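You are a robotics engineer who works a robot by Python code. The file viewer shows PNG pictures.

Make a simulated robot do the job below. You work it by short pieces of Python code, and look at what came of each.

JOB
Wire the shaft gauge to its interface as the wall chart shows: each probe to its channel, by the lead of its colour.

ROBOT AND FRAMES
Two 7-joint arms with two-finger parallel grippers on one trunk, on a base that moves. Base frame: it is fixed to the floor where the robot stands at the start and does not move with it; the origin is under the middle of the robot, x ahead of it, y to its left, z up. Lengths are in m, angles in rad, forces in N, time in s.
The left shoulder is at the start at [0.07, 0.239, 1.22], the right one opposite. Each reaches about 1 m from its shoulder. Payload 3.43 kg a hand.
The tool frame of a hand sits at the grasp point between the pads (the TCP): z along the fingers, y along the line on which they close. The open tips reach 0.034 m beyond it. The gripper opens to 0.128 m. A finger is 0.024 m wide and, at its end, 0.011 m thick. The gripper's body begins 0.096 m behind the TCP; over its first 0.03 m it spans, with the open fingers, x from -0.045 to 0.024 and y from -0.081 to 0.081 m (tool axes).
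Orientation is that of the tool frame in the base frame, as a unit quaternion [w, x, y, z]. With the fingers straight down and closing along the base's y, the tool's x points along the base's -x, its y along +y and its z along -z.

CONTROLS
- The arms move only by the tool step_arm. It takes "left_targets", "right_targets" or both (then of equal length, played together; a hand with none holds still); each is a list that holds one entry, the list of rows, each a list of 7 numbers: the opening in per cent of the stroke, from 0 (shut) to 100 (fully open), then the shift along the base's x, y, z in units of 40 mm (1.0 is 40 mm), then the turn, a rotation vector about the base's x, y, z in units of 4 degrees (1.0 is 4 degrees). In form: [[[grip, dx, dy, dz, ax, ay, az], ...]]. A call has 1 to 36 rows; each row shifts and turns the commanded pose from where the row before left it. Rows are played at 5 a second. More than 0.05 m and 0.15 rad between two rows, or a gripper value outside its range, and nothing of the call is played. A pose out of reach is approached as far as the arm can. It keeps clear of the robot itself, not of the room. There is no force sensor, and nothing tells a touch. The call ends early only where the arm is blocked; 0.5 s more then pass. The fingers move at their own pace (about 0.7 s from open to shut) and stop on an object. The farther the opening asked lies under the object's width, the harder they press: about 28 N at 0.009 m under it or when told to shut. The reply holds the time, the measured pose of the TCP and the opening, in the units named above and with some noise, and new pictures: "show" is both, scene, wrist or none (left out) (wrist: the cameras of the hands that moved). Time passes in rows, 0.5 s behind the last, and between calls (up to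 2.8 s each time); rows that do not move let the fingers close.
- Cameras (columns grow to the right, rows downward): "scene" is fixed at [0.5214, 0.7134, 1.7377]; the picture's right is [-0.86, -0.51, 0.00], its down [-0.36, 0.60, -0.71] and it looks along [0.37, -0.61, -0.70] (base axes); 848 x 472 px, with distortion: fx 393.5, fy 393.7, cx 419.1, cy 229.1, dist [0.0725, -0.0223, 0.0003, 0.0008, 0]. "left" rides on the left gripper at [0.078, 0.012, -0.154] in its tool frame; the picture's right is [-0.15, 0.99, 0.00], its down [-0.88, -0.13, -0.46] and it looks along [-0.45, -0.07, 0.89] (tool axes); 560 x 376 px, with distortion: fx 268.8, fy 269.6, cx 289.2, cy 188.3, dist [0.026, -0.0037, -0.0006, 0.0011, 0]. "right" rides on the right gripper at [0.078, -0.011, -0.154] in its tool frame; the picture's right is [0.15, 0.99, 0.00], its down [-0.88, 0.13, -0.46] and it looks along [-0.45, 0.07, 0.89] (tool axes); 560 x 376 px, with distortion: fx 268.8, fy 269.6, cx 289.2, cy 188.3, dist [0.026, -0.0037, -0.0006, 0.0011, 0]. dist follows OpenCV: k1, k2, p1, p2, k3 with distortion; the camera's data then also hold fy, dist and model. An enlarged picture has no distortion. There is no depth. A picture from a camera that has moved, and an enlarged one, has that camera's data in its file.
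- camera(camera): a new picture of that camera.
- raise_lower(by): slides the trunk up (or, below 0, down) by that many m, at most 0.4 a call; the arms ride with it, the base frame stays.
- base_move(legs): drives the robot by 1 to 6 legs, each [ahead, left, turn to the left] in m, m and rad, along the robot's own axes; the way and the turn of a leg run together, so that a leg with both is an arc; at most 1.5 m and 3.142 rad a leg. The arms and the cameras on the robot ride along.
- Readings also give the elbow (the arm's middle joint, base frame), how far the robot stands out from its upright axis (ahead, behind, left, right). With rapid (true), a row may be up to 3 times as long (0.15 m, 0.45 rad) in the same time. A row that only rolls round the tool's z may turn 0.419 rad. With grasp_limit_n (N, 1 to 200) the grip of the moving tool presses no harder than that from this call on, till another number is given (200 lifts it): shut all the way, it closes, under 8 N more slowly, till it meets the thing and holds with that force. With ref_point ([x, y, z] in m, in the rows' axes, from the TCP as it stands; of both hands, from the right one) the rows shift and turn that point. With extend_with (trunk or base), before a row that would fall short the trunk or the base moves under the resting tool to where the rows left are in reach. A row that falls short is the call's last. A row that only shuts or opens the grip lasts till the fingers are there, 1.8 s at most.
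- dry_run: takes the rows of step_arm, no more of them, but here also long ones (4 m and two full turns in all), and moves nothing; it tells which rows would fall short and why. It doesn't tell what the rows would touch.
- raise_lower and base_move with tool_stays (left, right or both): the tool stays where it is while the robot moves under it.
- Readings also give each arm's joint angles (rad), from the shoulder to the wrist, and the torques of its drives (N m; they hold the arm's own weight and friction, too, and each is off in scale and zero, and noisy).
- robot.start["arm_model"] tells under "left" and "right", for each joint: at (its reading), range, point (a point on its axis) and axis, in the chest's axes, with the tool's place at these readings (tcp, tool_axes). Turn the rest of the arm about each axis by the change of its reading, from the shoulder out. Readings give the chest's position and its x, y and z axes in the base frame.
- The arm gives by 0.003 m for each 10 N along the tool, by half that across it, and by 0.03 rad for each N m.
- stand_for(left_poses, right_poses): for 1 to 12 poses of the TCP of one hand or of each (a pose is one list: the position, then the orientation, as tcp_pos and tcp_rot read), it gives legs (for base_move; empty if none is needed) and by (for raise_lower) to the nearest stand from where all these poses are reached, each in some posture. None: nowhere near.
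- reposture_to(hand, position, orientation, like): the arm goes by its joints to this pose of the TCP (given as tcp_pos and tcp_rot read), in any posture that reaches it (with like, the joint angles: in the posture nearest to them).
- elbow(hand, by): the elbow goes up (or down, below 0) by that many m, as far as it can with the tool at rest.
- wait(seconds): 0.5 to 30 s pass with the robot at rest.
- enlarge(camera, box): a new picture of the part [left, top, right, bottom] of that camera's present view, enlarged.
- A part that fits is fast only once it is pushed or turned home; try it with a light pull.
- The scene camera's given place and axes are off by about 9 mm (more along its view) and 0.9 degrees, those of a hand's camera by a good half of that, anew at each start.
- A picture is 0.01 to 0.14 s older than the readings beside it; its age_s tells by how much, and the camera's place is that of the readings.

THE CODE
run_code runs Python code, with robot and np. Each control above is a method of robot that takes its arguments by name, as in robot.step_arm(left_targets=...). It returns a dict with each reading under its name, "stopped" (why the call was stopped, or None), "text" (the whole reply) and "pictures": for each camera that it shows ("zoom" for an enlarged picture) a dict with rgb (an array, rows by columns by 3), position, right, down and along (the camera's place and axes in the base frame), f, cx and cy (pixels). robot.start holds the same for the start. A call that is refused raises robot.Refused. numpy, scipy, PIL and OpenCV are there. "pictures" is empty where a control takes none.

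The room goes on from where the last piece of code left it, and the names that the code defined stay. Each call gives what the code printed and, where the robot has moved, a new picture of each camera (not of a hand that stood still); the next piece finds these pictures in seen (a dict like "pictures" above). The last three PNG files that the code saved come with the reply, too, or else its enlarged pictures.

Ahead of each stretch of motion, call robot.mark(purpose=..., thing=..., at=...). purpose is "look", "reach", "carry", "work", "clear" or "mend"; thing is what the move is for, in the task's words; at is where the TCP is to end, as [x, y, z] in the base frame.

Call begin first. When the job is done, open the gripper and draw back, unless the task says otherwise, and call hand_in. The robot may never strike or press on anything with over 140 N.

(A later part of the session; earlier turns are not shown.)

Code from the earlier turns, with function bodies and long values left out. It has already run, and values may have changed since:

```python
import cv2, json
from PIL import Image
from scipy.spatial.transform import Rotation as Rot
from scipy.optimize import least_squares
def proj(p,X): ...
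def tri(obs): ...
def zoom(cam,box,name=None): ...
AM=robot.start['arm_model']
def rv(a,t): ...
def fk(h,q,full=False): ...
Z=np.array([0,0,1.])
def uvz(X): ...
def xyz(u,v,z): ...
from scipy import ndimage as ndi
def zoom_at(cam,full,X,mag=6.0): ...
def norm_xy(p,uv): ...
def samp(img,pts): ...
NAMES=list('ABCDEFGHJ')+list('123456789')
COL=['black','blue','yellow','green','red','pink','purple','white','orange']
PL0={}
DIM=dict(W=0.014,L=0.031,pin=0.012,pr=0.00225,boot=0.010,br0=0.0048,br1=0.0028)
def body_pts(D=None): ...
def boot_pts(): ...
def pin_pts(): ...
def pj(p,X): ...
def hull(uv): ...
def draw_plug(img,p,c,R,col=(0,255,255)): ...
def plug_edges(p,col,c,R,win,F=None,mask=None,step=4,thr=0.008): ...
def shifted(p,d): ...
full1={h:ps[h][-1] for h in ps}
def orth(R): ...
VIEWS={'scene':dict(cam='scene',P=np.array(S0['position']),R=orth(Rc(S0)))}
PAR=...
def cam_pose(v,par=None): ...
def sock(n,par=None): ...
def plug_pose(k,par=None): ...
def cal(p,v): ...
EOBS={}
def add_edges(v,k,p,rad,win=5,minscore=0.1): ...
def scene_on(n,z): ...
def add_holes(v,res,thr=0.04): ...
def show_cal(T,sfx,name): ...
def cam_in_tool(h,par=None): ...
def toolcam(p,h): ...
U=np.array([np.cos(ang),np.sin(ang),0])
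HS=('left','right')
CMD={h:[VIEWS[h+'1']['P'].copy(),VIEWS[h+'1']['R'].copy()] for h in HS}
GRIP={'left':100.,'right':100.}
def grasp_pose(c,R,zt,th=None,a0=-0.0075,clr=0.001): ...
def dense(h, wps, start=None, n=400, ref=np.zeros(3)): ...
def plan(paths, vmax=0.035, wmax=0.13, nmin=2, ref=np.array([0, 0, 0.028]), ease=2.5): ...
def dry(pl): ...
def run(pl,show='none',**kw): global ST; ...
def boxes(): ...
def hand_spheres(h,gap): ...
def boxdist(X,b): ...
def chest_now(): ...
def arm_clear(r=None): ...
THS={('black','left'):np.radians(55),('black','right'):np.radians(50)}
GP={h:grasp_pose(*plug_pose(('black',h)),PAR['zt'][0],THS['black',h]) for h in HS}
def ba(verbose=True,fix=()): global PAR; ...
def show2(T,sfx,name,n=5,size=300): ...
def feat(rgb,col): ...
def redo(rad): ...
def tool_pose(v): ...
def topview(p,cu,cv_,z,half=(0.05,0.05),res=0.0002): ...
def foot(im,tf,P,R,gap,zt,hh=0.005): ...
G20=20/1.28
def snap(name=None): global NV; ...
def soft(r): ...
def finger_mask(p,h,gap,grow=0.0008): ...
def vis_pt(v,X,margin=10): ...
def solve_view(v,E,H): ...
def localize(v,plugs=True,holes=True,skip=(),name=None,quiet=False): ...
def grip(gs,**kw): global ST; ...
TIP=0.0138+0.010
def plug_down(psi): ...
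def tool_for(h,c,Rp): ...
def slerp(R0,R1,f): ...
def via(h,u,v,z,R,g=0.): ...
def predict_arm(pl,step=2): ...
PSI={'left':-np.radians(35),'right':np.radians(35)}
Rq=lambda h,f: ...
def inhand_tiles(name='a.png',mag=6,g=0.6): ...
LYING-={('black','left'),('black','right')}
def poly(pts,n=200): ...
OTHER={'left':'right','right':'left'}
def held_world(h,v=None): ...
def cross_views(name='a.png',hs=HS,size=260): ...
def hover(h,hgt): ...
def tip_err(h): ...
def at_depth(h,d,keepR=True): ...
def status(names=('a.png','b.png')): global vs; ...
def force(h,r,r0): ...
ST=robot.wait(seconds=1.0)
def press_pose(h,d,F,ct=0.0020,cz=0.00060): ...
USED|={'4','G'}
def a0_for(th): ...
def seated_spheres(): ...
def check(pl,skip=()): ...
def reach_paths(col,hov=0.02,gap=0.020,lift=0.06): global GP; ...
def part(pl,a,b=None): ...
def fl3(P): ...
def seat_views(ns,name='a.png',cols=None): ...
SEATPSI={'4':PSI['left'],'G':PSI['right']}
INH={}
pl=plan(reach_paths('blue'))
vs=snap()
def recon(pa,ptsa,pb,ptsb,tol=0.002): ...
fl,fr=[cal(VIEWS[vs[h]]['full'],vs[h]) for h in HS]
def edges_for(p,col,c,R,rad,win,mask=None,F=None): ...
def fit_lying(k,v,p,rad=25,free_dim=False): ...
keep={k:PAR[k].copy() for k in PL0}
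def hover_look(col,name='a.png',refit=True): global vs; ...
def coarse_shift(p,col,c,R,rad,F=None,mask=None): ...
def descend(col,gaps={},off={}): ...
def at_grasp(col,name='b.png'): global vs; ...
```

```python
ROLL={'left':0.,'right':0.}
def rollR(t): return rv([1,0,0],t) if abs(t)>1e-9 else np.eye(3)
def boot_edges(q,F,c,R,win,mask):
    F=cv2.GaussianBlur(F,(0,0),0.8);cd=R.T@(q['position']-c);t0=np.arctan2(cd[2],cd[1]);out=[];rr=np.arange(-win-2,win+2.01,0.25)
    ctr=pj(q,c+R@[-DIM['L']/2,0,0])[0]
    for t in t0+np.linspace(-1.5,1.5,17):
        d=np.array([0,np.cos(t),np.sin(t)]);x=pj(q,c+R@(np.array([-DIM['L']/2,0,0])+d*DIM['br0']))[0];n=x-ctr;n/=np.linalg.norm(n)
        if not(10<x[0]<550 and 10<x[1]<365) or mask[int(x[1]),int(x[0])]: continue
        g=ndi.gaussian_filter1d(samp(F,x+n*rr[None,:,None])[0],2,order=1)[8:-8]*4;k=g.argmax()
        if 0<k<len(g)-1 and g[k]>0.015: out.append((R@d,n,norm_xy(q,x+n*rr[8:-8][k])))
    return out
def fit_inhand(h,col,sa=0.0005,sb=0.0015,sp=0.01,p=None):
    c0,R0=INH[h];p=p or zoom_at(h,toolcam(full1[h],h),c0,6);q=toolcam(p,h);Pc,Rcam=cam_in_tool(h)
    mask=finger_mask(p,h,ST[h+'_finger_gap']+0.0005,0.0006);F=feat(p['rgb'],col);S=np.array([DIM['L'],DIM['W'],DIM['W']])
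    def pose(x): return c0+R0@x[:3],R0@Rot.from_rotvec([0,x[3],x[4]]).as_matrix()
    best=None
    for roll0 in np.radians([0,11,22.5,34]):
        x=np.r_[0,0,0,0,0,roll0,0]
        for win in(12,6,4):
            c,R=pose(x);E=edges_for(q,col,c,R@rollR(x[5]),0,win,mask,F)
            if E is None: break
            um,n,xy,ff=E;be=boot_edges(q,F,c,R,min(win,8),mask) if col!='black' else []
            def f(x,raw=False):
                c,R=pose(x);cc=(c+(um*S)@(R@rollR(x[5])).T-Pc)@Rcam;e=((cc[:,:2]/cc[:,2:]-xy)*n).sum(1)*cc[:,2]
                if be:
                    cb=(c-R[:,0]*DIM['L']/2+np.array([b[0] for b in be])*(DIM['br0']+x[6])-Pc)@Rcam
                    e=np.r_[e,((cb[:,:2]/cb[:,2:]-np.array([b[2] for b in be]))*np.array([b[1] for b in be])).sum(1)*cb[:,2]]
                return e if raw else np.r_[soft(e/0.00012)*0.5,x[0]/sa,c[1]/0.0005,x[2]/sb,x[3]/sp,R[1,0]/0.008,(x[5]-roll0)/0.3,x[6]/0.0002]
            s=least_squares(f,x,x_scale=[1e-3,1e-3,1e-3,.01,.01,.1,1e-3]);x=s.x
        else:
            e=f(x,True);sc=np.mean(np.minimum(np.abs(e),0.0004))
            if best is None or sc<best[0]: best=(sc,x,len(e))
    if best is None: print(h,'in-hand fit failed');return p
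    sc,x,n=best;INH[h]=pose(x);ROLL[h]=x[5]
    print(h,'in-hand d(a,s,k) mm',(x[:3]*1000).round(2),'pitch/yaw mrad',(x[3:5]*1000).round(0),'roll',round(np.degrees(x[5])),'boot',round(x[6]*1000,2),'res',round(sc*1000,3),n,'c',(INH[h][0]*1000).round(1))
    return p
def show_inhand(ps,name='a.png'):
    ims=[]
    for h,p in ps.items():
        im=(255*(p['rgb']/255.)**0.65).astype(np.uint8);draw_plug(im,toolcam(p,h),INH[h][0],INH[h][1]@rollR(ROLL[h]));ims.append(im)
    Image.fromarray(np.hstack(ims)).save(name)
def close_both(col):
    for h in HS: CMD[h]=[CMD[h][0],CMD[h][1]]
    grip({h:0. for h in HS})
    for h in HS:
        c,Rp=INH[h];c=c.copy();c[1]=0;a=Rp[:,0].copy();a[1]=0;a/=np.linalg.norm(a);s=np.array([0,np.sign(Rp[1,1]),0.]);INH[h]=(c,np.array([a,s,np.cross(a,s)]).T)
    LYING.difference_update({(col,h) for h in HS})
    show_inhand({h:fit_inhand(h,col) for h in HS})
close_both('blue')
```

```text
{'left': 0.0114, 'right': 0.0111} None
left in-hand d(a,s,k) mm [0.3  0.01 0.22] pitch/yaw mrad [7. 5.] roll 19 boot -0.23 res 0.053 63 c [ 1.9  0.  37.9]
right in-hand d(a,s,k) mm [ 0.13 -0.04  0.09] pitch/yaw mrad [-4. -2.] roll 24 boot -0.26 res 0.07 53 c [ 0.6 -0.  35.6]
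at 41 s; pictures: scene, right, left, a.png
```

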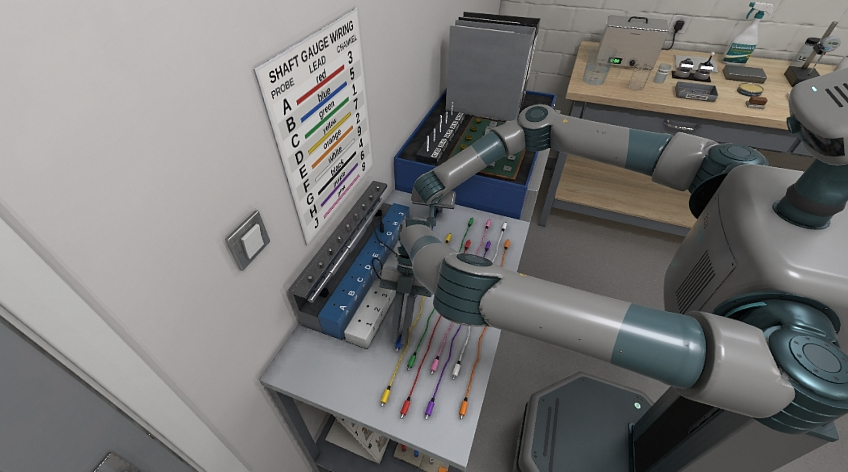

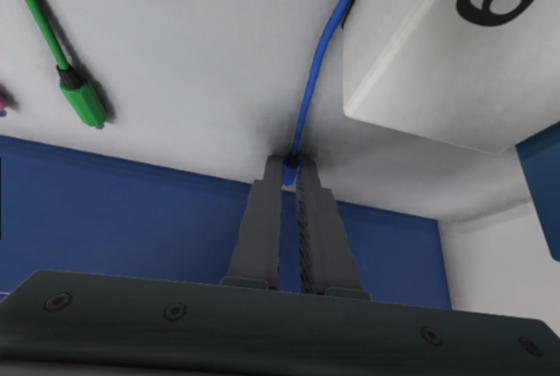

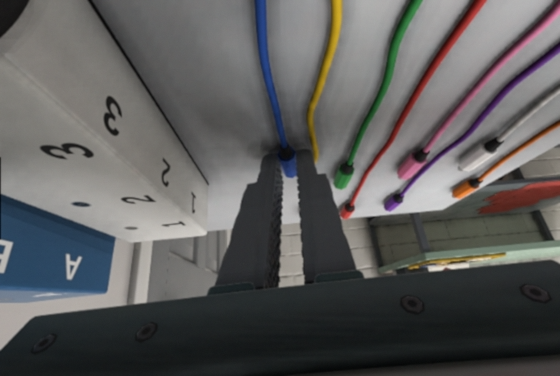

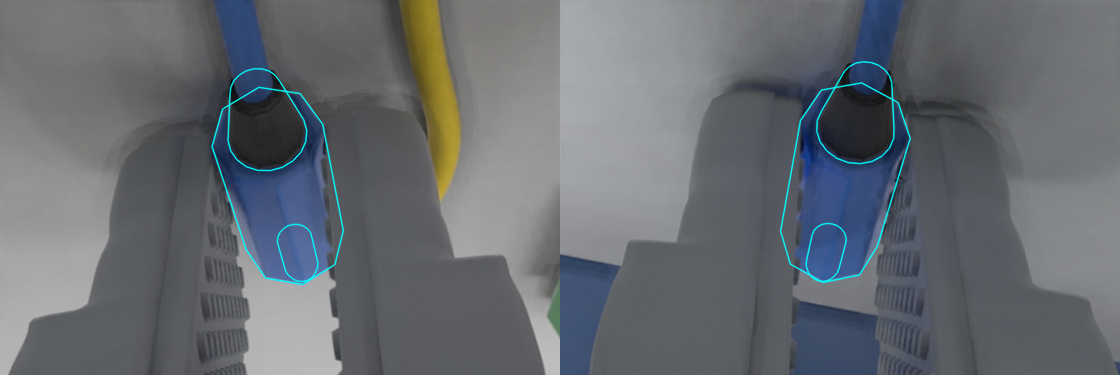

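```python
DIM['br0']=0.00425
def carry_paths(col,stage):
    # stage: hand -> (u,v,z) of the plug in front of the strips
    paths={}
    for h in HS:
        Rf=tool_for(h,np.zeros(3),plug_down(PSI[h]))[1];R0=CMD[h][1];a=uvz(CMD[h][0]+R0@INH[h][0]);b=np.array(stage[h],float)
        w1=a+[0.12*(b[0]-a[0]),0.05*(b[1]-a[1]),0.035];w2=np.array([a[0]+0.7*(b[0]-a[0]),a[1]+0.5*(b[1]-a[1]),max(b[2]-0.01,0.94)])
        paths[h]=[via(h,*w1,slerp(R0,Rf,.06)),via(h,*w2,slerp(R0,Rf,.55)),via(h,*b,Rf)]
    return paths
TGT={'left':'B','right':'5'};PSI={'left':-np.radians(35),'right':np.radians(30)}
for h in HS: CMD[h]=list(tool_pose(vs[h]))
paths=carry_paths('blue',{'left':(0.855,0.135,0.962),'right':(0.835,-0.012,0.94)})
pl=plan(paths,vmax=0.03);check(pl);predict_arm(pl);dry(pl)
pl2=plan({h:paths[h]+[hover(h,.006)] for h in HS},vmax=0.03);check(pl2);predict_arm(pl2);dry(pl2)
```

```text
{'l table': (np.float64(3.4), 'row', 0, 'pt', 3), 'r table': (np.float64(1.0), 'row', 0, 'pt', 3), 'hands': (43, 'row', 0)}
 seated plugs {}
left pred q [ 1.51  0.94 -1.73  2.11 -2.35  0.74  0.89] elbow [0.524 0.547 1.197] min margin 0.3 cab 0.337
right pred q [ 1.11  0.54 -1.35  2.13 -2.7   1.27  1.06] elbow [ 0.605 -0.451  1.054] min margin 0.16 cab -0.009
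every row is in reach
{'l table': (np.float64(3.4), 'row', 0, 'pt', 3), 'r table': (np.float64(1.0), 'row', 0, 'pt', 3), 'hands': (43, 'row', 0)}
 seated plugs {'r4': (25, 27, 3)}
left pred q [ 1.58  0.67 -1.82  1.53 -1.92  0.51  0.47] elbow [0.603 0.462 1.216] min margin 0.3 cab 0.337
right pred q [ 1.17  0.48 -1.35  1.76 -2.57  1.    0.87] elbow [ 0.623 -0.43   1.071] min margin 0.17 cab -0.009
every row is in reach
at 41 s; pictures: scene
```

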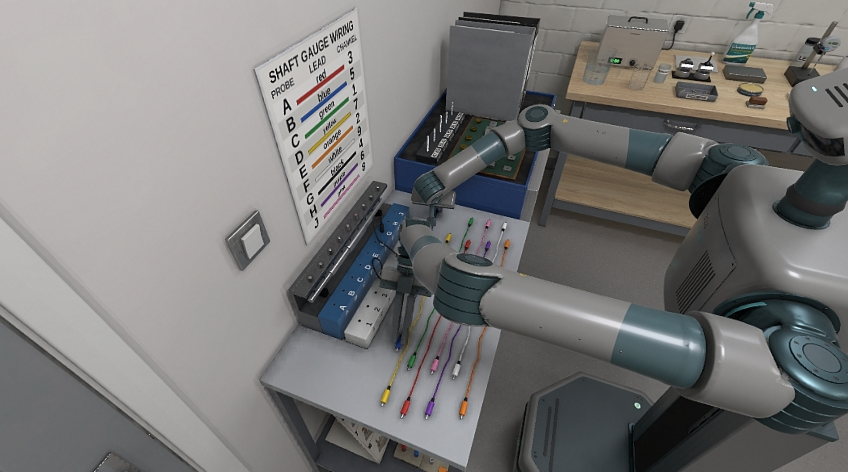

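```python
def null_raise(h,q,dz):
    q=np.array(q,float);P,R=fk(h,q);z0=fk(h,q,True)[2][3][2]
    for it in range(200):
        p,r_,pts,axs=fk(h,q,True);e=np.r_[P-p,0.3*Rot.from_matrix(R@r_.T).as_rotvec()];J=np.vstack([np.cross(axs,p-pts).T,0.3*axs.T])
        n=np.linalg.svd(J)[2][-1];g=(np.cross(axs[:3],pts[3]-pts[:3])[:,2]*n[:3]).sum();err=z0+dz-pts[3][2]
        q=q+np.linalg.pinv(J)@e+n*np.clip(err/g,-.03,.03)
    return q
def predict_arm(pl,q0={},hs=None):
    c,Rb=chest_now();out={}
    for h in (hs or pl):
        q=np.array(q0.get(h,ST[h+'_joint angles']));rg=np.array(AM[h]['range']);mm=9;cl=9
        for P,R in zip(pl[h]['P'],pl[h]['R']):
            Pc,Rc_=Rb.T@(P-c),Rb.T@R
            for it in range(6):
                p,r_,pts,axs=fk(h,q,True);e=np.r_[Pc-p,0.3*Rot.from_matrix(Rc_@r_.T).as_rotvec()];J=np.vstack([np.cross(axs,p-pts).T,0.3*axs.T])
                q=q+J.T@np.linalg.solve(J@J.T+1e-5*np.eye(6),e)
            pts=uvz(c+fk(h,q,True)[2]@Rb.T);seg=np.linspace(pts[3],pts[5],12)
            cl=min(cl,(boxdist(seg,boxes()['cab'])-np.linspace(.07,.055,12)).min());mm=min(mm,np.minimum(q-rg[:,0],rg[:,1]-q).min())
        print(h,'pred q',q.round(2),'elbow',pts[3].round(3),'min margin',round(mm,2),'cab',round(cl,3));out[h]=q
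    return out
for psi in(30,40):
    PSI['right']=np.radians(psi)
    paths=carry_paths('blue',{'left':(0.855,0.135,0.962),'right':(0.835,-0.012,0.94)});pl2=plan({h:paths[h]+[hover(h,.006)] for h in HS},vmax=0.03)
    for dz in(0,.03,.05):
        q=null_raise('right',ST['right_joint angles'],dz);print(psi,dz,q.round(2),end=' ');predict_arm(pl2,{'right':q},['right'])
```

```text
30 0 [ 1.5   0.41 -1.87  1.26 -2.02  1.69 -0.81] right pred q [ 1.17  0.48 -1.35  1.76 -2.57  1.    0.87] elbow [ 0.623 -0.43   1.071] min margin 0.17 cab -0.009
30 0.03 [ 1.59  0.38 -2.04  1.26 -1.9   1.59 -0.76] right pred q [ 1.3   0.5  -1.54  1.76 -2.57  0.92  1.03] elbow [ 0.636 -0.435  1.117] min margin 0.17 cab 0.04
30 0.05 [ 1.65  0.35 -2.17  1.26 -1.81  1.52 -0.74] right pred q [ 1.39  0.49 -1.67  1.76 -2.57  0.86  1.13] elbow [ 0.643 -0.434  1.146] min margin 0.16 cab 0.069
40 0 [ 1.5   0.41 -1.87  1.26 -2.02  1.69 -0.81] right pred q [ 1.17  0.52 -1.33  1.7  -2.37  0.84  0.6 ] elbow [ 0.617 -0.446  1.076] min margin 0.29 cab -0.004
40 0.03 [ 1.59  0.38 -2.04  1.26 -1.9   1.59 -0.76] right pred q [ 1.31  0.54 -1.53  1.7  -2.38  0.74  0.75] elbow [ 0.629 -0.452  1.12 ] min margin 0.29 cab 0.039
40 0.05 [ 1.65  0.35 -2.17  1.26 -1.81  1.52 -0.74] right pred q [ 1.4   0.54 -1.66  1.7  -2.4   0.68  0.86] elbow [ 0.636 -0.451  1.149] min margin 0.26 cab 0.065
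at 41 s; pictures: none, as the robot has not moved
```

```python
PSI['right']=np.radians(38)
stage={'left':(0.855,0.135,0.962),'right':(0.835,-0.012,0.94)}
pl=plan(carry_paths('blue',stage),vmax=0.03)
robot.mark(purpose='carry',thing='blue lead',at=fl3(hover('left',.006)[0]))
run(part(pl,0,3))
ST=robot.elbow(hand='right',by=0.04);print(ST['stopped'],uvz(ST['right_elbow']),(np.array(ST['right_tcp_pos'])-CMD['right'][0])*1000)
rest=part(pl,3);predict_arm(rest);dry(rest)
run(rest);arm_clear()
def look_held(col,names=('a.png','b.png')):
    global vs
    vs=snap();ps={}
    for h in HS:
        P,R=localize(vs[h],plugs=False,quiet=True)
        if h in INH:
            ps[h]=fit_inhand(h,col,sa=0.0003,sb=0.0005,sp=0.006);t=tip_err(h)
            print('  ',h,'true-cmd',(uvz(P-CMD[h][0])*1000).round(1),'tip',t[0].round(2),'tilt',t[1].round(0),'nH',len(VIEWS[vs[h]]['H']))
    show_inhand(ps,names[0])
look_held('blue');zoom('scene',[320,200,480,350],'b.png')
```

```text
left rows 3 err mm [ 0.9  1.2 -1.8] mrad [ 0.8 -3.1 -1.8] gap 0.0114 elbow [0.671 0.269 1.264] q [1.71, 0.176, -2.093, 1.318, -1.529, 1.672, -0.298]
right rows 3 err mm [ 0.3 -1.2 -0.7] mrad [-0.9  1.  -1.9] gap 0.0111 elbow [ 0.651 -0.427  1.203] q [1.553, 0.473, -1.789, 1.379, -1.951, 1.724, -0.703]
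None [ 0.6576 -0.4138  1.2478] [-0.0467 -0.7745 -0.662 ]
left pred q [ 1.49  0.94 -1.71  2.11 -2.36  0.75  0.88] elbow [0.524 0.547 1.195] min margin 0.33 cab 0.373
right pred q [ 1.27  0.61 -1.54  2.11 -2.62  1.02  1.06] elbow [ 0.611 -0.478  1.114] min margin 0.25 cab 0.051
every row is in reach
left rows 15 err mm [-1.8  1.3 -1.8] mrad [ 0.7 -3.4  4.8] gap 0.0114 elbow [0.518 0.548 1.189] q [1.491, 0.946, -1.707, 2.126, -2.374, 0.764, 0.897]
right rows 15 err mm [0.9 0.5 1. ] mrad [ 2.4 -1.5 -1.7] gap 0.0111 elbow [ 0.607 -0.481  1.113] q [1.276, 0.618, -1.532, 2.121, -2.613, 1.026, 1.063]
left forearm to cabinet 0.602; right forearm to cabinet 0.051; 
left in-hand d(a,s,k) mm [ 0.07 -0.06 -0.06] pitch/yaw mrad [ 0. -8.] roll 19 boot -0.24 res 0.065 64 c [ 1.9 -0.  38. ]
   left true-cmd [-0.7  0.8 -1.6] tip [-162.6    14.56    5.95] tilt [8. 6.] nH 7
right in-hand d(a,s,k) mm [ 0.01  0.19 -0.2 ] pitch/yaw mrad [0. 5.] roll 23 boot -0.13 res 0.072 51 c [ 0.7  0.2 35.8]
   right true-cmd [ 1.  -0.8  1.5] tip [-115.15    3.19   21.93] tilt [ 4. -3.] nH 9
at 47 s; pictures: scene, right, left, a.png, b.png
```

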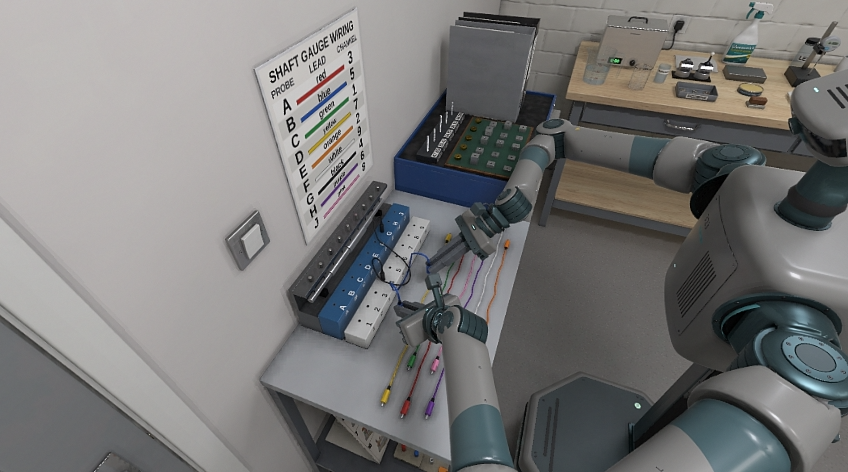

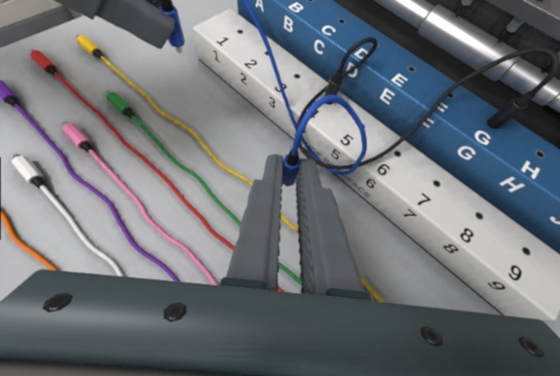

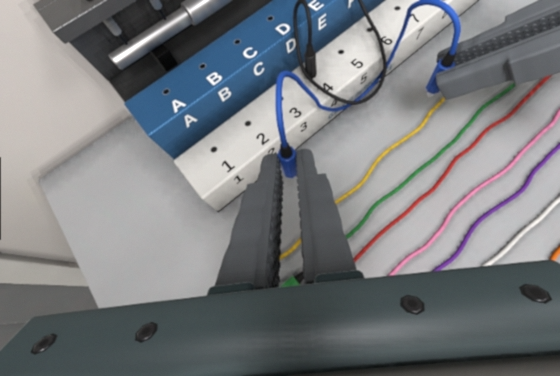

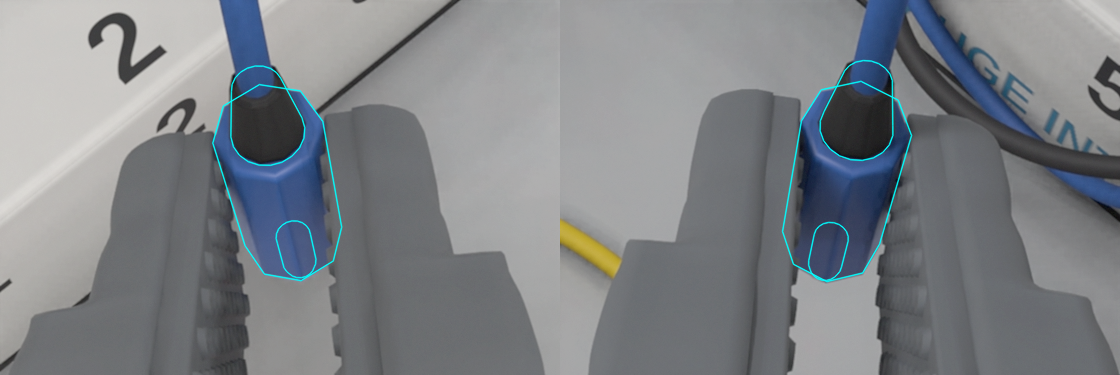

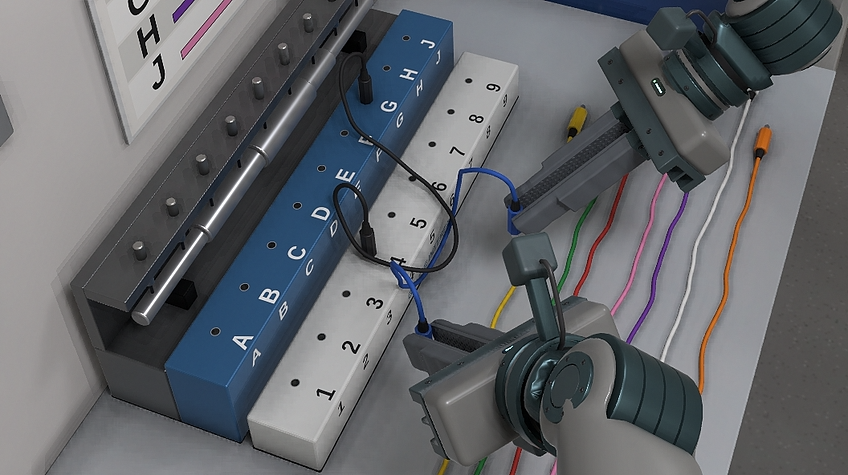

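```python
def cable_mask(rgb,col):
    F=feat(rgb,col)
    if col=='blue':
        hsv=cv2.cvtColor(rgb.astype(np.float32)/255,cv2.COLOR_RGB2HSV);return (hsv[...,0]>216)&(hsv[...,0]<240)&(hsv[...,1]>0.45)
    return F>0.28
fl,fr=[cal(VIEWS[vs[h]]['full'],vs[h]) for h in HS]
recon(fl,[(283,120),(282,80),(292,76),(310,95),(330,109),(360,98),(385,65),(405,25),(425,2),(450,14),(457,40)],fr,[(243,0),(262,35),(280,80),(293,120),(308,152),(335,171),(358,160),(364,135),(352,108),(330,99),(308,112),(297,145)])
```

```text
(283, 120) [(55, [0.942, 0.084, 0.874]), (120, [1.106, -0.007, 0.622]), (182, [0.975, 0.065, 0.823])]
(282, 80) [(1, [0.9, 0.101, 0.981]), (149, [1.036, 0.018, 0.817]), (157, [1.014, 0.031, 0.844])]
(292, 76) [(4, [0.896, 0.094, 0.982]), (146, [1.023, 0.008, 0.827]), (160, [0.99, 0.03, 0.867])]
(310, 95) [(45, [0.909, 0.068, 0.93]), (125, [1.021, -0.022, 0.763]), (178, [0.942, 0.042, 0.881])]
(330, 109) [(74, [0.911, 0.039, 0.882]), (111, [0.966, -0.016, 0.781]), (190, [0.915, 0.035, 0.874])]
(360, 98) [(86, [0.892, 0.013, 0.891]), (104, [0.912, -0.014, 0.852]), (195, [0.888, 0.019, 0.9])]
(385, 65) [(63, [0.868, 0.021, 0.958]), (117, [0.904, -0.037, 0.893]), (185, [0.875, 0.01, 0.945])]
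(405, 25) [(28, [0.855, 0.033, 1.006]), (133, [0.895, -0.038, 0.945]), (171, [0.874, -0.002, 0.976])]
(425, 2) [(10, [0.846, 0.035, 1.025]), (142, [0.881, -0.033, 0.973]), (163, [0.871, -0.013, 0.989])]
(450, 14) [(50, [0.841, 0.008, 1.006]), (123, [0.863, -0.046, 0.965]), (180, [0.848, -0.009, 0.993])]
(457, 40) [(96, [0.841, -0.026, 0.966]), (198, [0.837, -0.013, 0.976])]
at 47 s; pictures: none, as the robot has not moved
```

```python
for h in HS: CMD[h]=list(tool_pose(vs[h]))
def tipvia(h,du,dv,dz): return (*tool_for(h,sock(TGT[h])+xyz(du,dv,TIP+dz),plug_down(PSI[h])),0.)
pl=plan({'left':[tipvia('left',-.04,.004,.008),tipvia('left',0,0,.006)],'right':[tipvia('right',-.028,.004,.017),tipvia('right',0,0,.006)]},vmax=0.025,ease=2);check(pl);predict_arm(pl)
R_hover=run(pl);arm_clear()
look_held('blue');zoom('scene',[330,220,450,330],'b.png')
def near_views(name='c.png',mag=3):
    ims=[]
    for h in HS:
        for cam in (h,OTHER[h]):
            f=cal(VIEWS[vs[cam]]['full'],vs[cam]);X=sock(TGT[h])+Z*0.008;uv=proj(f,X)[0]
            if 0<uv[0]<560 and 0<uv[1]<300: ims.append(cv2.resize((255*(zoom_at(cam,f,X,mag)['rgb']/255.)**0.7).astype(np.uint8),(560,376)))
            else: ims.append(np.zeros((376,560,3),np.uint8))
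    Image.fromarray(np.vstack([np.hstack(ims[:2]),np.hstack(ims[2:])])).save(name)
near_views()
```

```text
{'r blue': (np.float64(19.9), 'row', 9, 'pt', 27), 'hands': (121, 'row', 3)}
 seated plugs {}
left pred q [ 1.57  0.67 -1.8   1.52 -1.89  0.52  0.44] elbow [0.601 0.462 1.213] min margin 0.41 cab 0.592
right pred q [ 1.33  0.53 -1.57  1.71 -2.42  0.75  0.84] elbow [ 0.63  -0.449  1.129] min margin 0.26 cab 0.05
left rows 9 err mm [ 0.9 -0.5 -0.1] mrad [ 2.3 -0.  -5.1] gap 0.0114 elbow [0.601 0.462 1.218] q [1.58, 0.679, -1.803, 1.538, -1.92, 0.525, 0.469]
right rows 9 err mm [-0.8 -1.8 -1.2] mrad [ 4.5  1.6 -0.1] gap 0.0111 elbow [ 0.628 -0.452  1.132] q [1.335, 0.545, -1.574, 1.733, -2.435, 0.749, 0.862]
left forearm to cabinet 0.592; right forearm to cabinet 0.062; 
left in-hand d(a,s,k) mm [-0.05 -0.1   0.04] pitch/yaw mrad [-5. -6.] roll 22 boot -0.18 res 0.122 58 c [ 1.9 -0.1 37.9]
   left true-cmd [ 1.2 -0.3 -0.1] tip [ 1.06 -0.05  5.91] tilt [-2.  9.] nH 6
right in-hand d(a,s,k) mm [-0.    0.01  0.03] pitch/yaw mrad [-2.  2.] roll 23 boot -0.09 res 0.094 51 c [ 0.7  0.2 35.8]
   right true-cmd [-0.2 -1.  -1.1] tip [-0.36 -0.89  4.91] tilt [-4.  3.] nH 7
at 50 s; pictures: scene, right, left, a.png, b.png, c.png
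```

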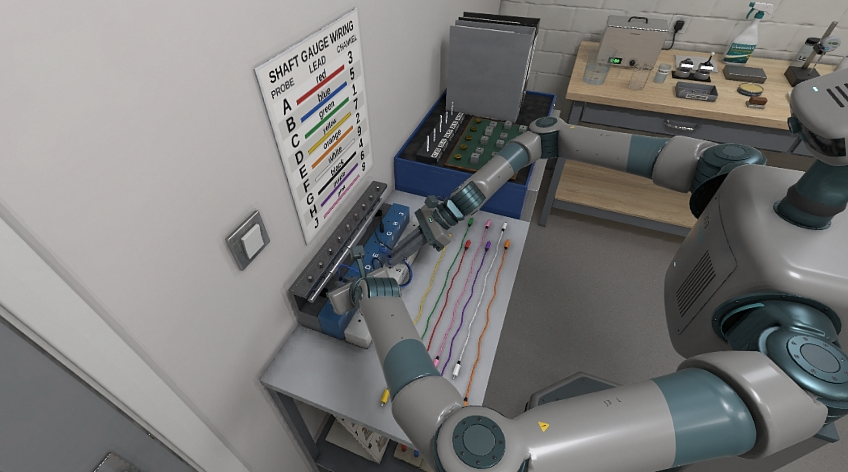

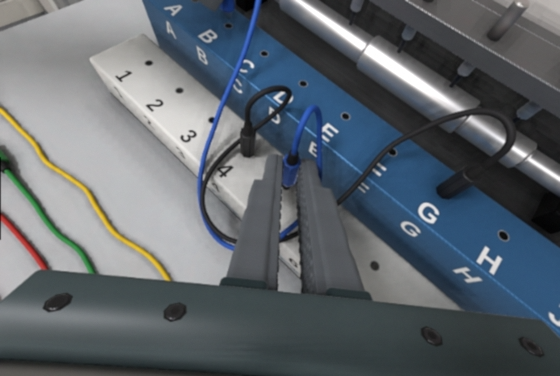

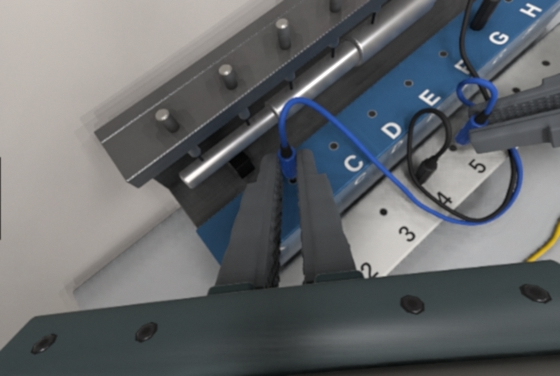

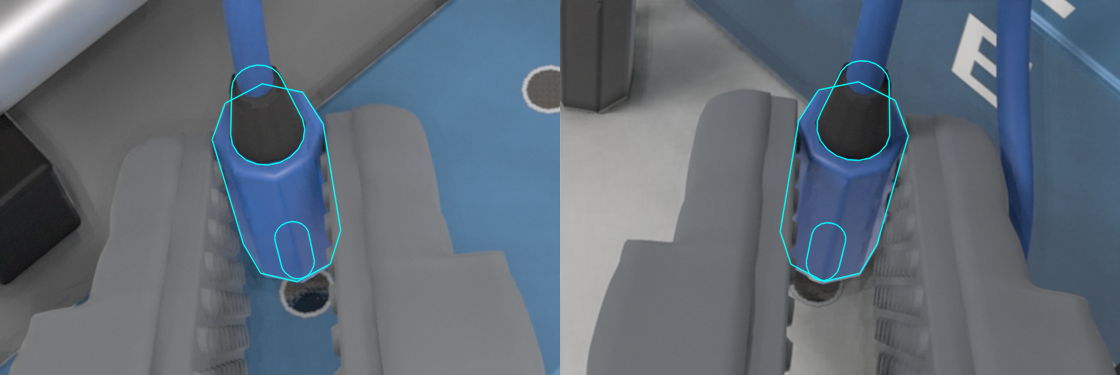

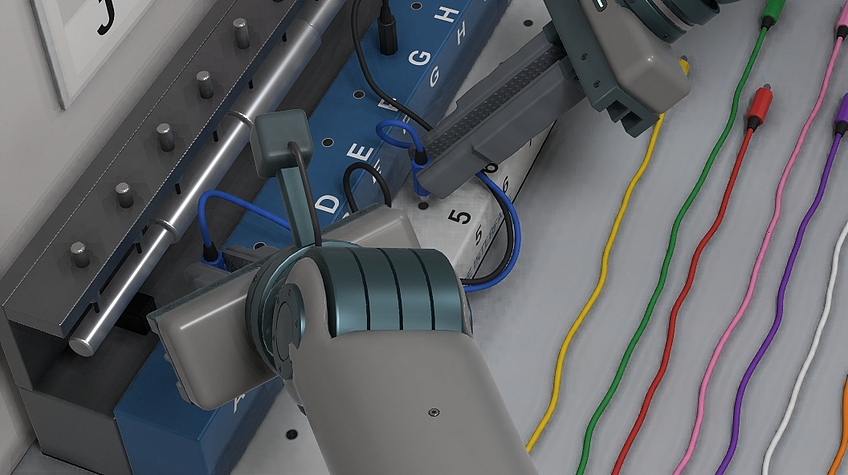

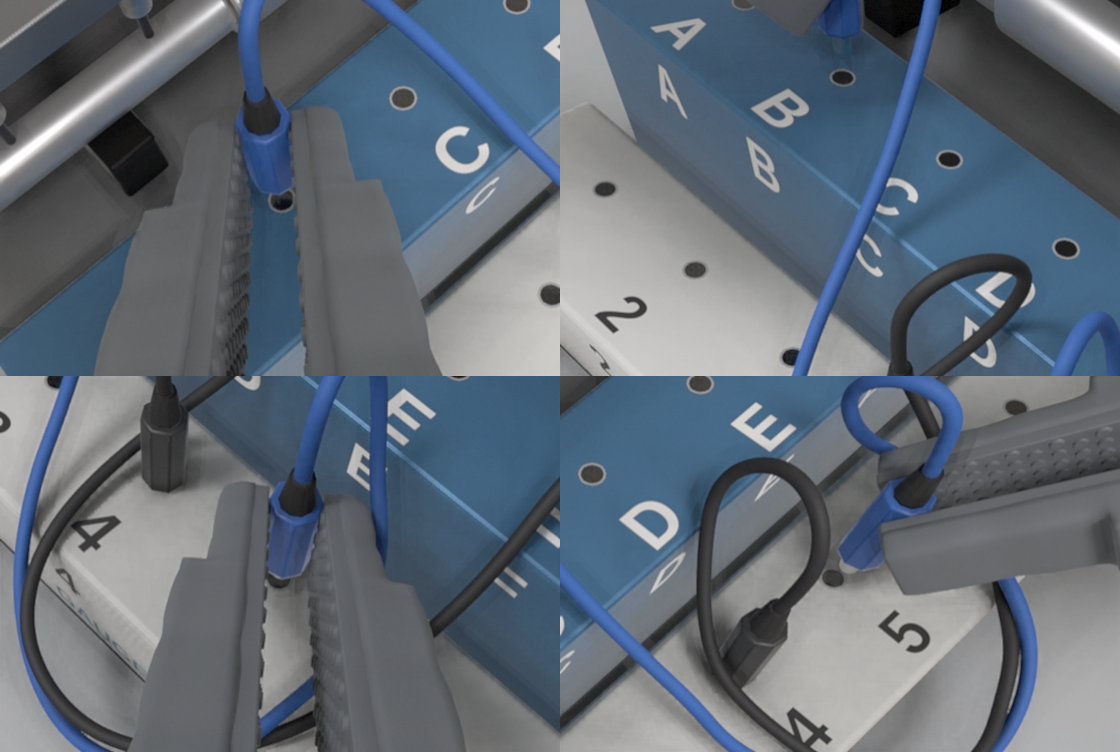

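```python
def depth_report(tag):
    global vs
    vs=snap();out={}
    for h in HS:
        if h not in INH: continue
        P,R=localize(vs[h],plugs=False,quiet=True);t=tip_err(h);out[h]=-t[0][2]
        print(tag,h,'give',(uvz(P-CMD[h][0])*1000).round(1),'tip',t[0].round(2),'tilt',t[1].round(0),'nH',len(VIEWS[vs[h]]['H']),'Fz',force(h,ST,R_hover)[1])
    return out
def insert(col,hs=HS,F=16):
    for h in hs: CMD[h]=list(tool_pose(vs[h]))
    robot.mark(purpose='work',thing=col+' lead',at=fl3(press_pose(hs[0],.010,0)[0]))
    pl=plan({h:[press_pose(h,-.0015,0),press_pose(h,.002,1),press_pose(h,.010,F)] for h in hs},vmax=0.0045,wmax=0.02,ease=1)
    run(pl);return depth_report('pressed')
def pull(d,hs=HS):
    run(plan({h:[press_pose(h,d[h]/1000,-4)] for h in hs},vmax=0.005,wmax=0.02,ease=1));return depth_report('pulled ')
d=insert('blue')
if all(9.2<x<11.2 for x in d.values()): d2=pull(d)
show_inhand({h:fit_inhand(h,'blue',sa=0.0005,sb=0.0005,sp=0.01) for h in HS});near_views()
```

```text
left rows 7 err mm [-1.   0.6  7.7] mrad [ -7.8 -23.6  -0.5] gap 0.0113 elbow [0.604 0.461 1.209] q [1.553, 0.667, -1.819, 1.513, -1.937, 0.494, 0.478]
right rows 7 err mm [-1.2 -0.1  7.7] mrad [  8.  -24.    3.4] gap 0.0111 elbow [ 0.628 -0.444  1.121] q [1.309, 0.527, -1.58, 1.696, -2.45, 0.737, 0.841]
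pressed left give [-0.6  0.5  8.9] tip [ 0.38 -0.03 -9.99] tilt [-5.  7.] nH 6 Fz 12.1
pressed right give [-0.6 -0.2  8.3] tip [  0.36   0.07 -10.74] tilt [ -3. -15.] nH 8 Fz 11.6
left rows 4 err mm [ 0.4  0.3 -3.6] mrad [2.2 3.  1.6] gap 0.0113 elbow [0.599 0.468 1.202] q [1.548, 0.682, -1.805, 1.538, -1.969, 0.49, 0.504]
right rows 4 err mm [-0.   0.9 -2.6] mrad [-10.    4.2  -0.9] gap 0.0111 elbow [ 0.627 -0.45   1.119] q [1.299, 0.536, -1.566, 1.719, -2.471, 0.747, 0.859]
pulled  left give [ 0.5 -0.  -2.2] tip [ 0.32 -0.05 -9.83] tilt [ 3. -5.] nH 6 Fz -1.8
pulled  right give [ 0.7  0.5 -2.1] tip [  0.38   0.09 -10.73] tilt [-0. -4.] nH 8 Fz -5.0
left in-hand d(a,s,k) mm [ 0.07 -0.05  0.04] pitch/yaw mrad [-7.  1.] roll 17 boot -0.22 res 0.1 54 c [ 1.8 -0.2 37.9]
right in-hand d(a,s,k) mm [0.08 0.04 0.02] pitch/yaw mrad [-1.  2.] roll 23 boot -0.08 res 0.09 51 c [ 0.6  0.2 35.8]
at 53 s; pictures: scene, right, left, a.png, c.png
```

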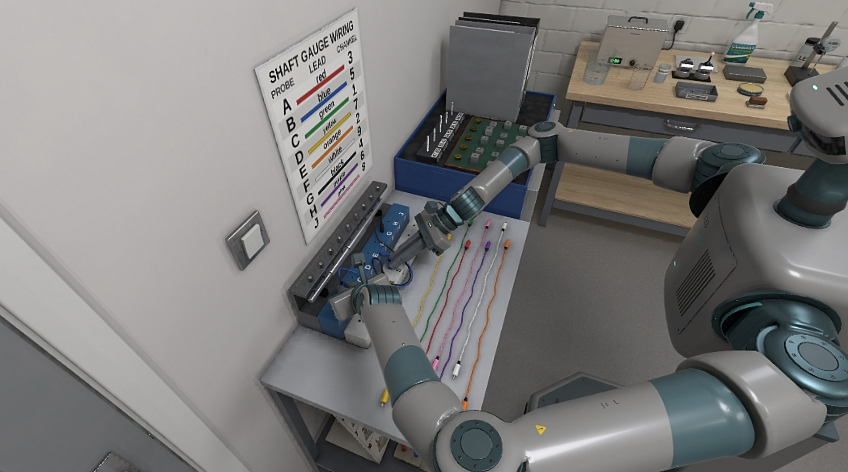

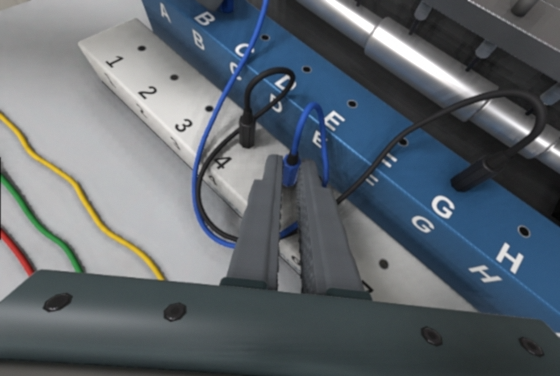

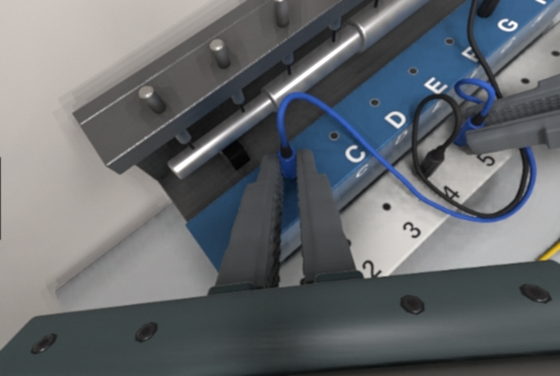

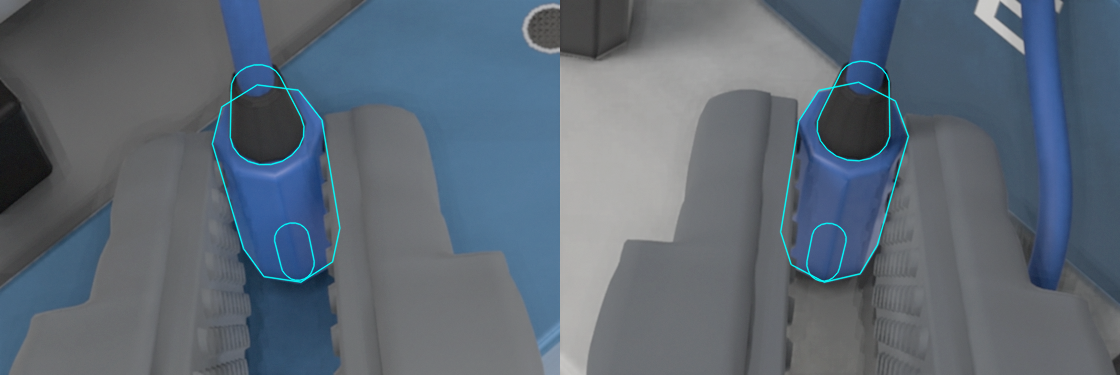

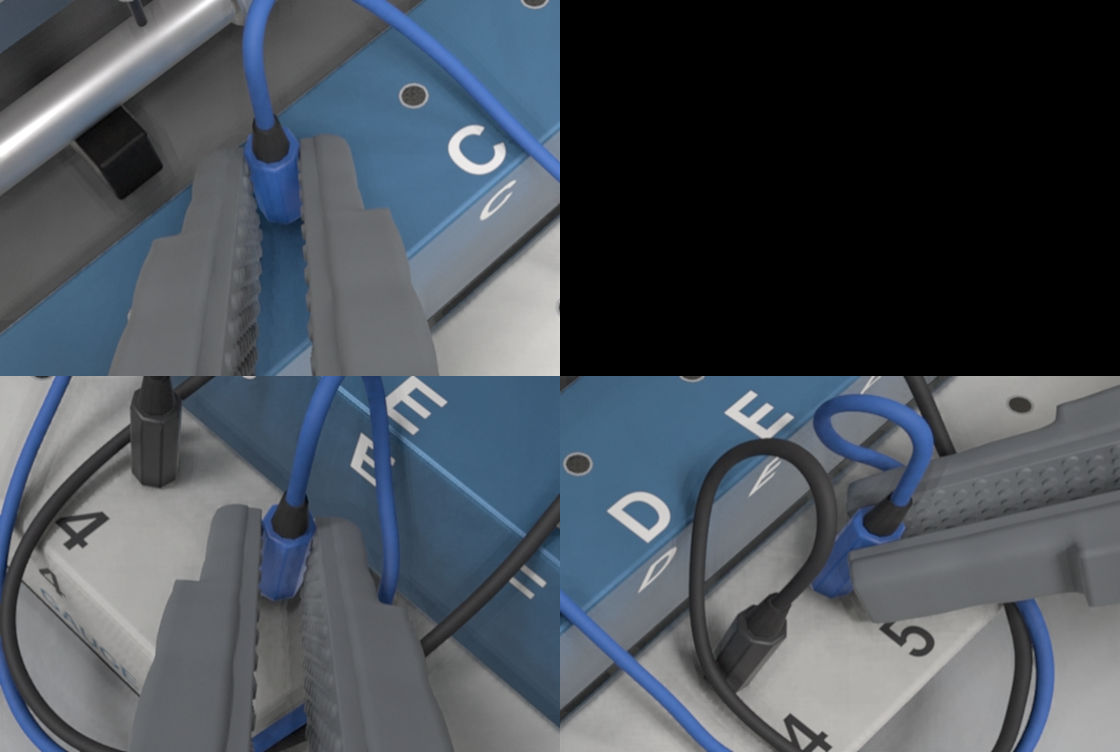

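```python
SEATPSI.update({TGT[h]:PSI[h] for h in HS})
seat_views(['B','5'])
p=zoom('right',[185,0,278,62],'b.png');q=cal(p,vs['right']);im=(255*(p['rgb']/255.)**0.6).astype(np.uint8)
draw_plug(im,q,sock('B')+Z*0.0139,plug_down(PSI['left'])@rollR(ROLL['left']));Image.fromarray(im).save('b.png')
```

```text
at 53 s; pictures: a.png, b.png
```

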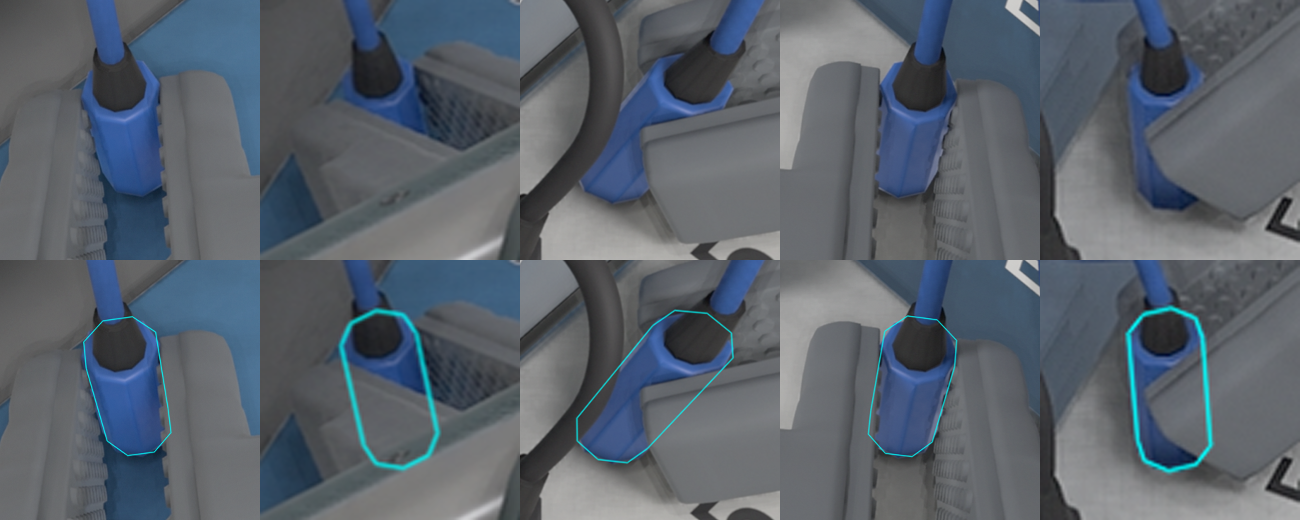

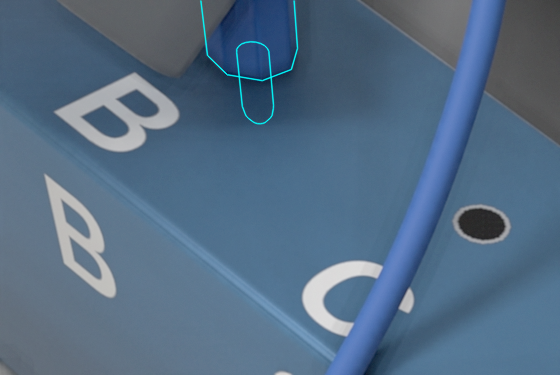

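```python
for c in COL:
    for h in HS: THS.setdefault((c,h),np.radians(48))
def release(col,nxt):
    global INH,PLN,vs
    SEATPSI.update({TGT[h]:PSI[h] for h in HS});USED.update(TGT.values())
    GS=dict(GRIP);GRIP.update({h:G20 for h in HS});paths=reach_paths(nxt);PLN=plan(paths);check(PLN,tuple(TGT.values()));predict_arm(PLN);t=dry(PLN)['text'];GRIP.update(GS)
    return paths,t
def let_go(col,paths):
    global INH,vs
    robot.mark(purpose='clear',thing=col+' lead',at=fl3(paths['left'][0][0]))
    grip({h:G20 for h in HS});INH={}
    run(part(PLN,0,4));vs=snap()
    for h in HS: localize(vs[h],plugs=False,quiet=True)
    seat_views(list(TGT.values()),'a.png')
    Image.fromarray(np.hstack([cv2.resize(VIEWS[vs[h]]['full']['rgb'],None,fx=1.3,fy=1.3,interpolation=cv2.INTER_CUBIC) for h in HS])).save('b.png')
paths,t=release('blue','yellow');let_go('blue',paths)
```

```text
{'l blue': (np.float64(8.7), 'row', 0, 'pt', 1), 'r white': (np.float64(7.1), 'row', 0, 'pt', 25), 'r blue': (np.float64(17.2), 'row', 0, 'pt', 27), 'hands': (25, 'row', 22)}
 seated plugs {'r4': (23, 0, 3)}
left pred q [ 1.76  0.33 -2.3   1.51 -1.64  1.59 -0.41] elbow [0.659 0.336 1.276] min margin 0.26 cab 0.46
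right pred q [ 1.66  0.15 -2.14  1.35 -1.65  1.72 -0.41] elbow [ 0.683 -0.295  1.241] min margin 0.24 cab 0.049
every row is in reach
{'left': 0.0206, 'right': 0.0203} None
left rows 4 err mm [-0.9 -1.6  0.4] mrad [ 0.2 -3.5  1.3] gap 0.0206 elbow [0.57  0.502 1.23 ] q [1.621, 0.791, -1.801, 1.695, -1.934, 0.588, 0.482]
right rows 4 err mm [-1.4  1.8  1.8] mrad [-4.8 -3.2  7. ] gap 0.0203 elbow [ 0.615 -0.485  1.155] q [1.386, 0.635, -1.576, 1.876, -2.374, 0.819, 0.829]
at 55 s; pictures: scene, right, left, a.png, b.png
```

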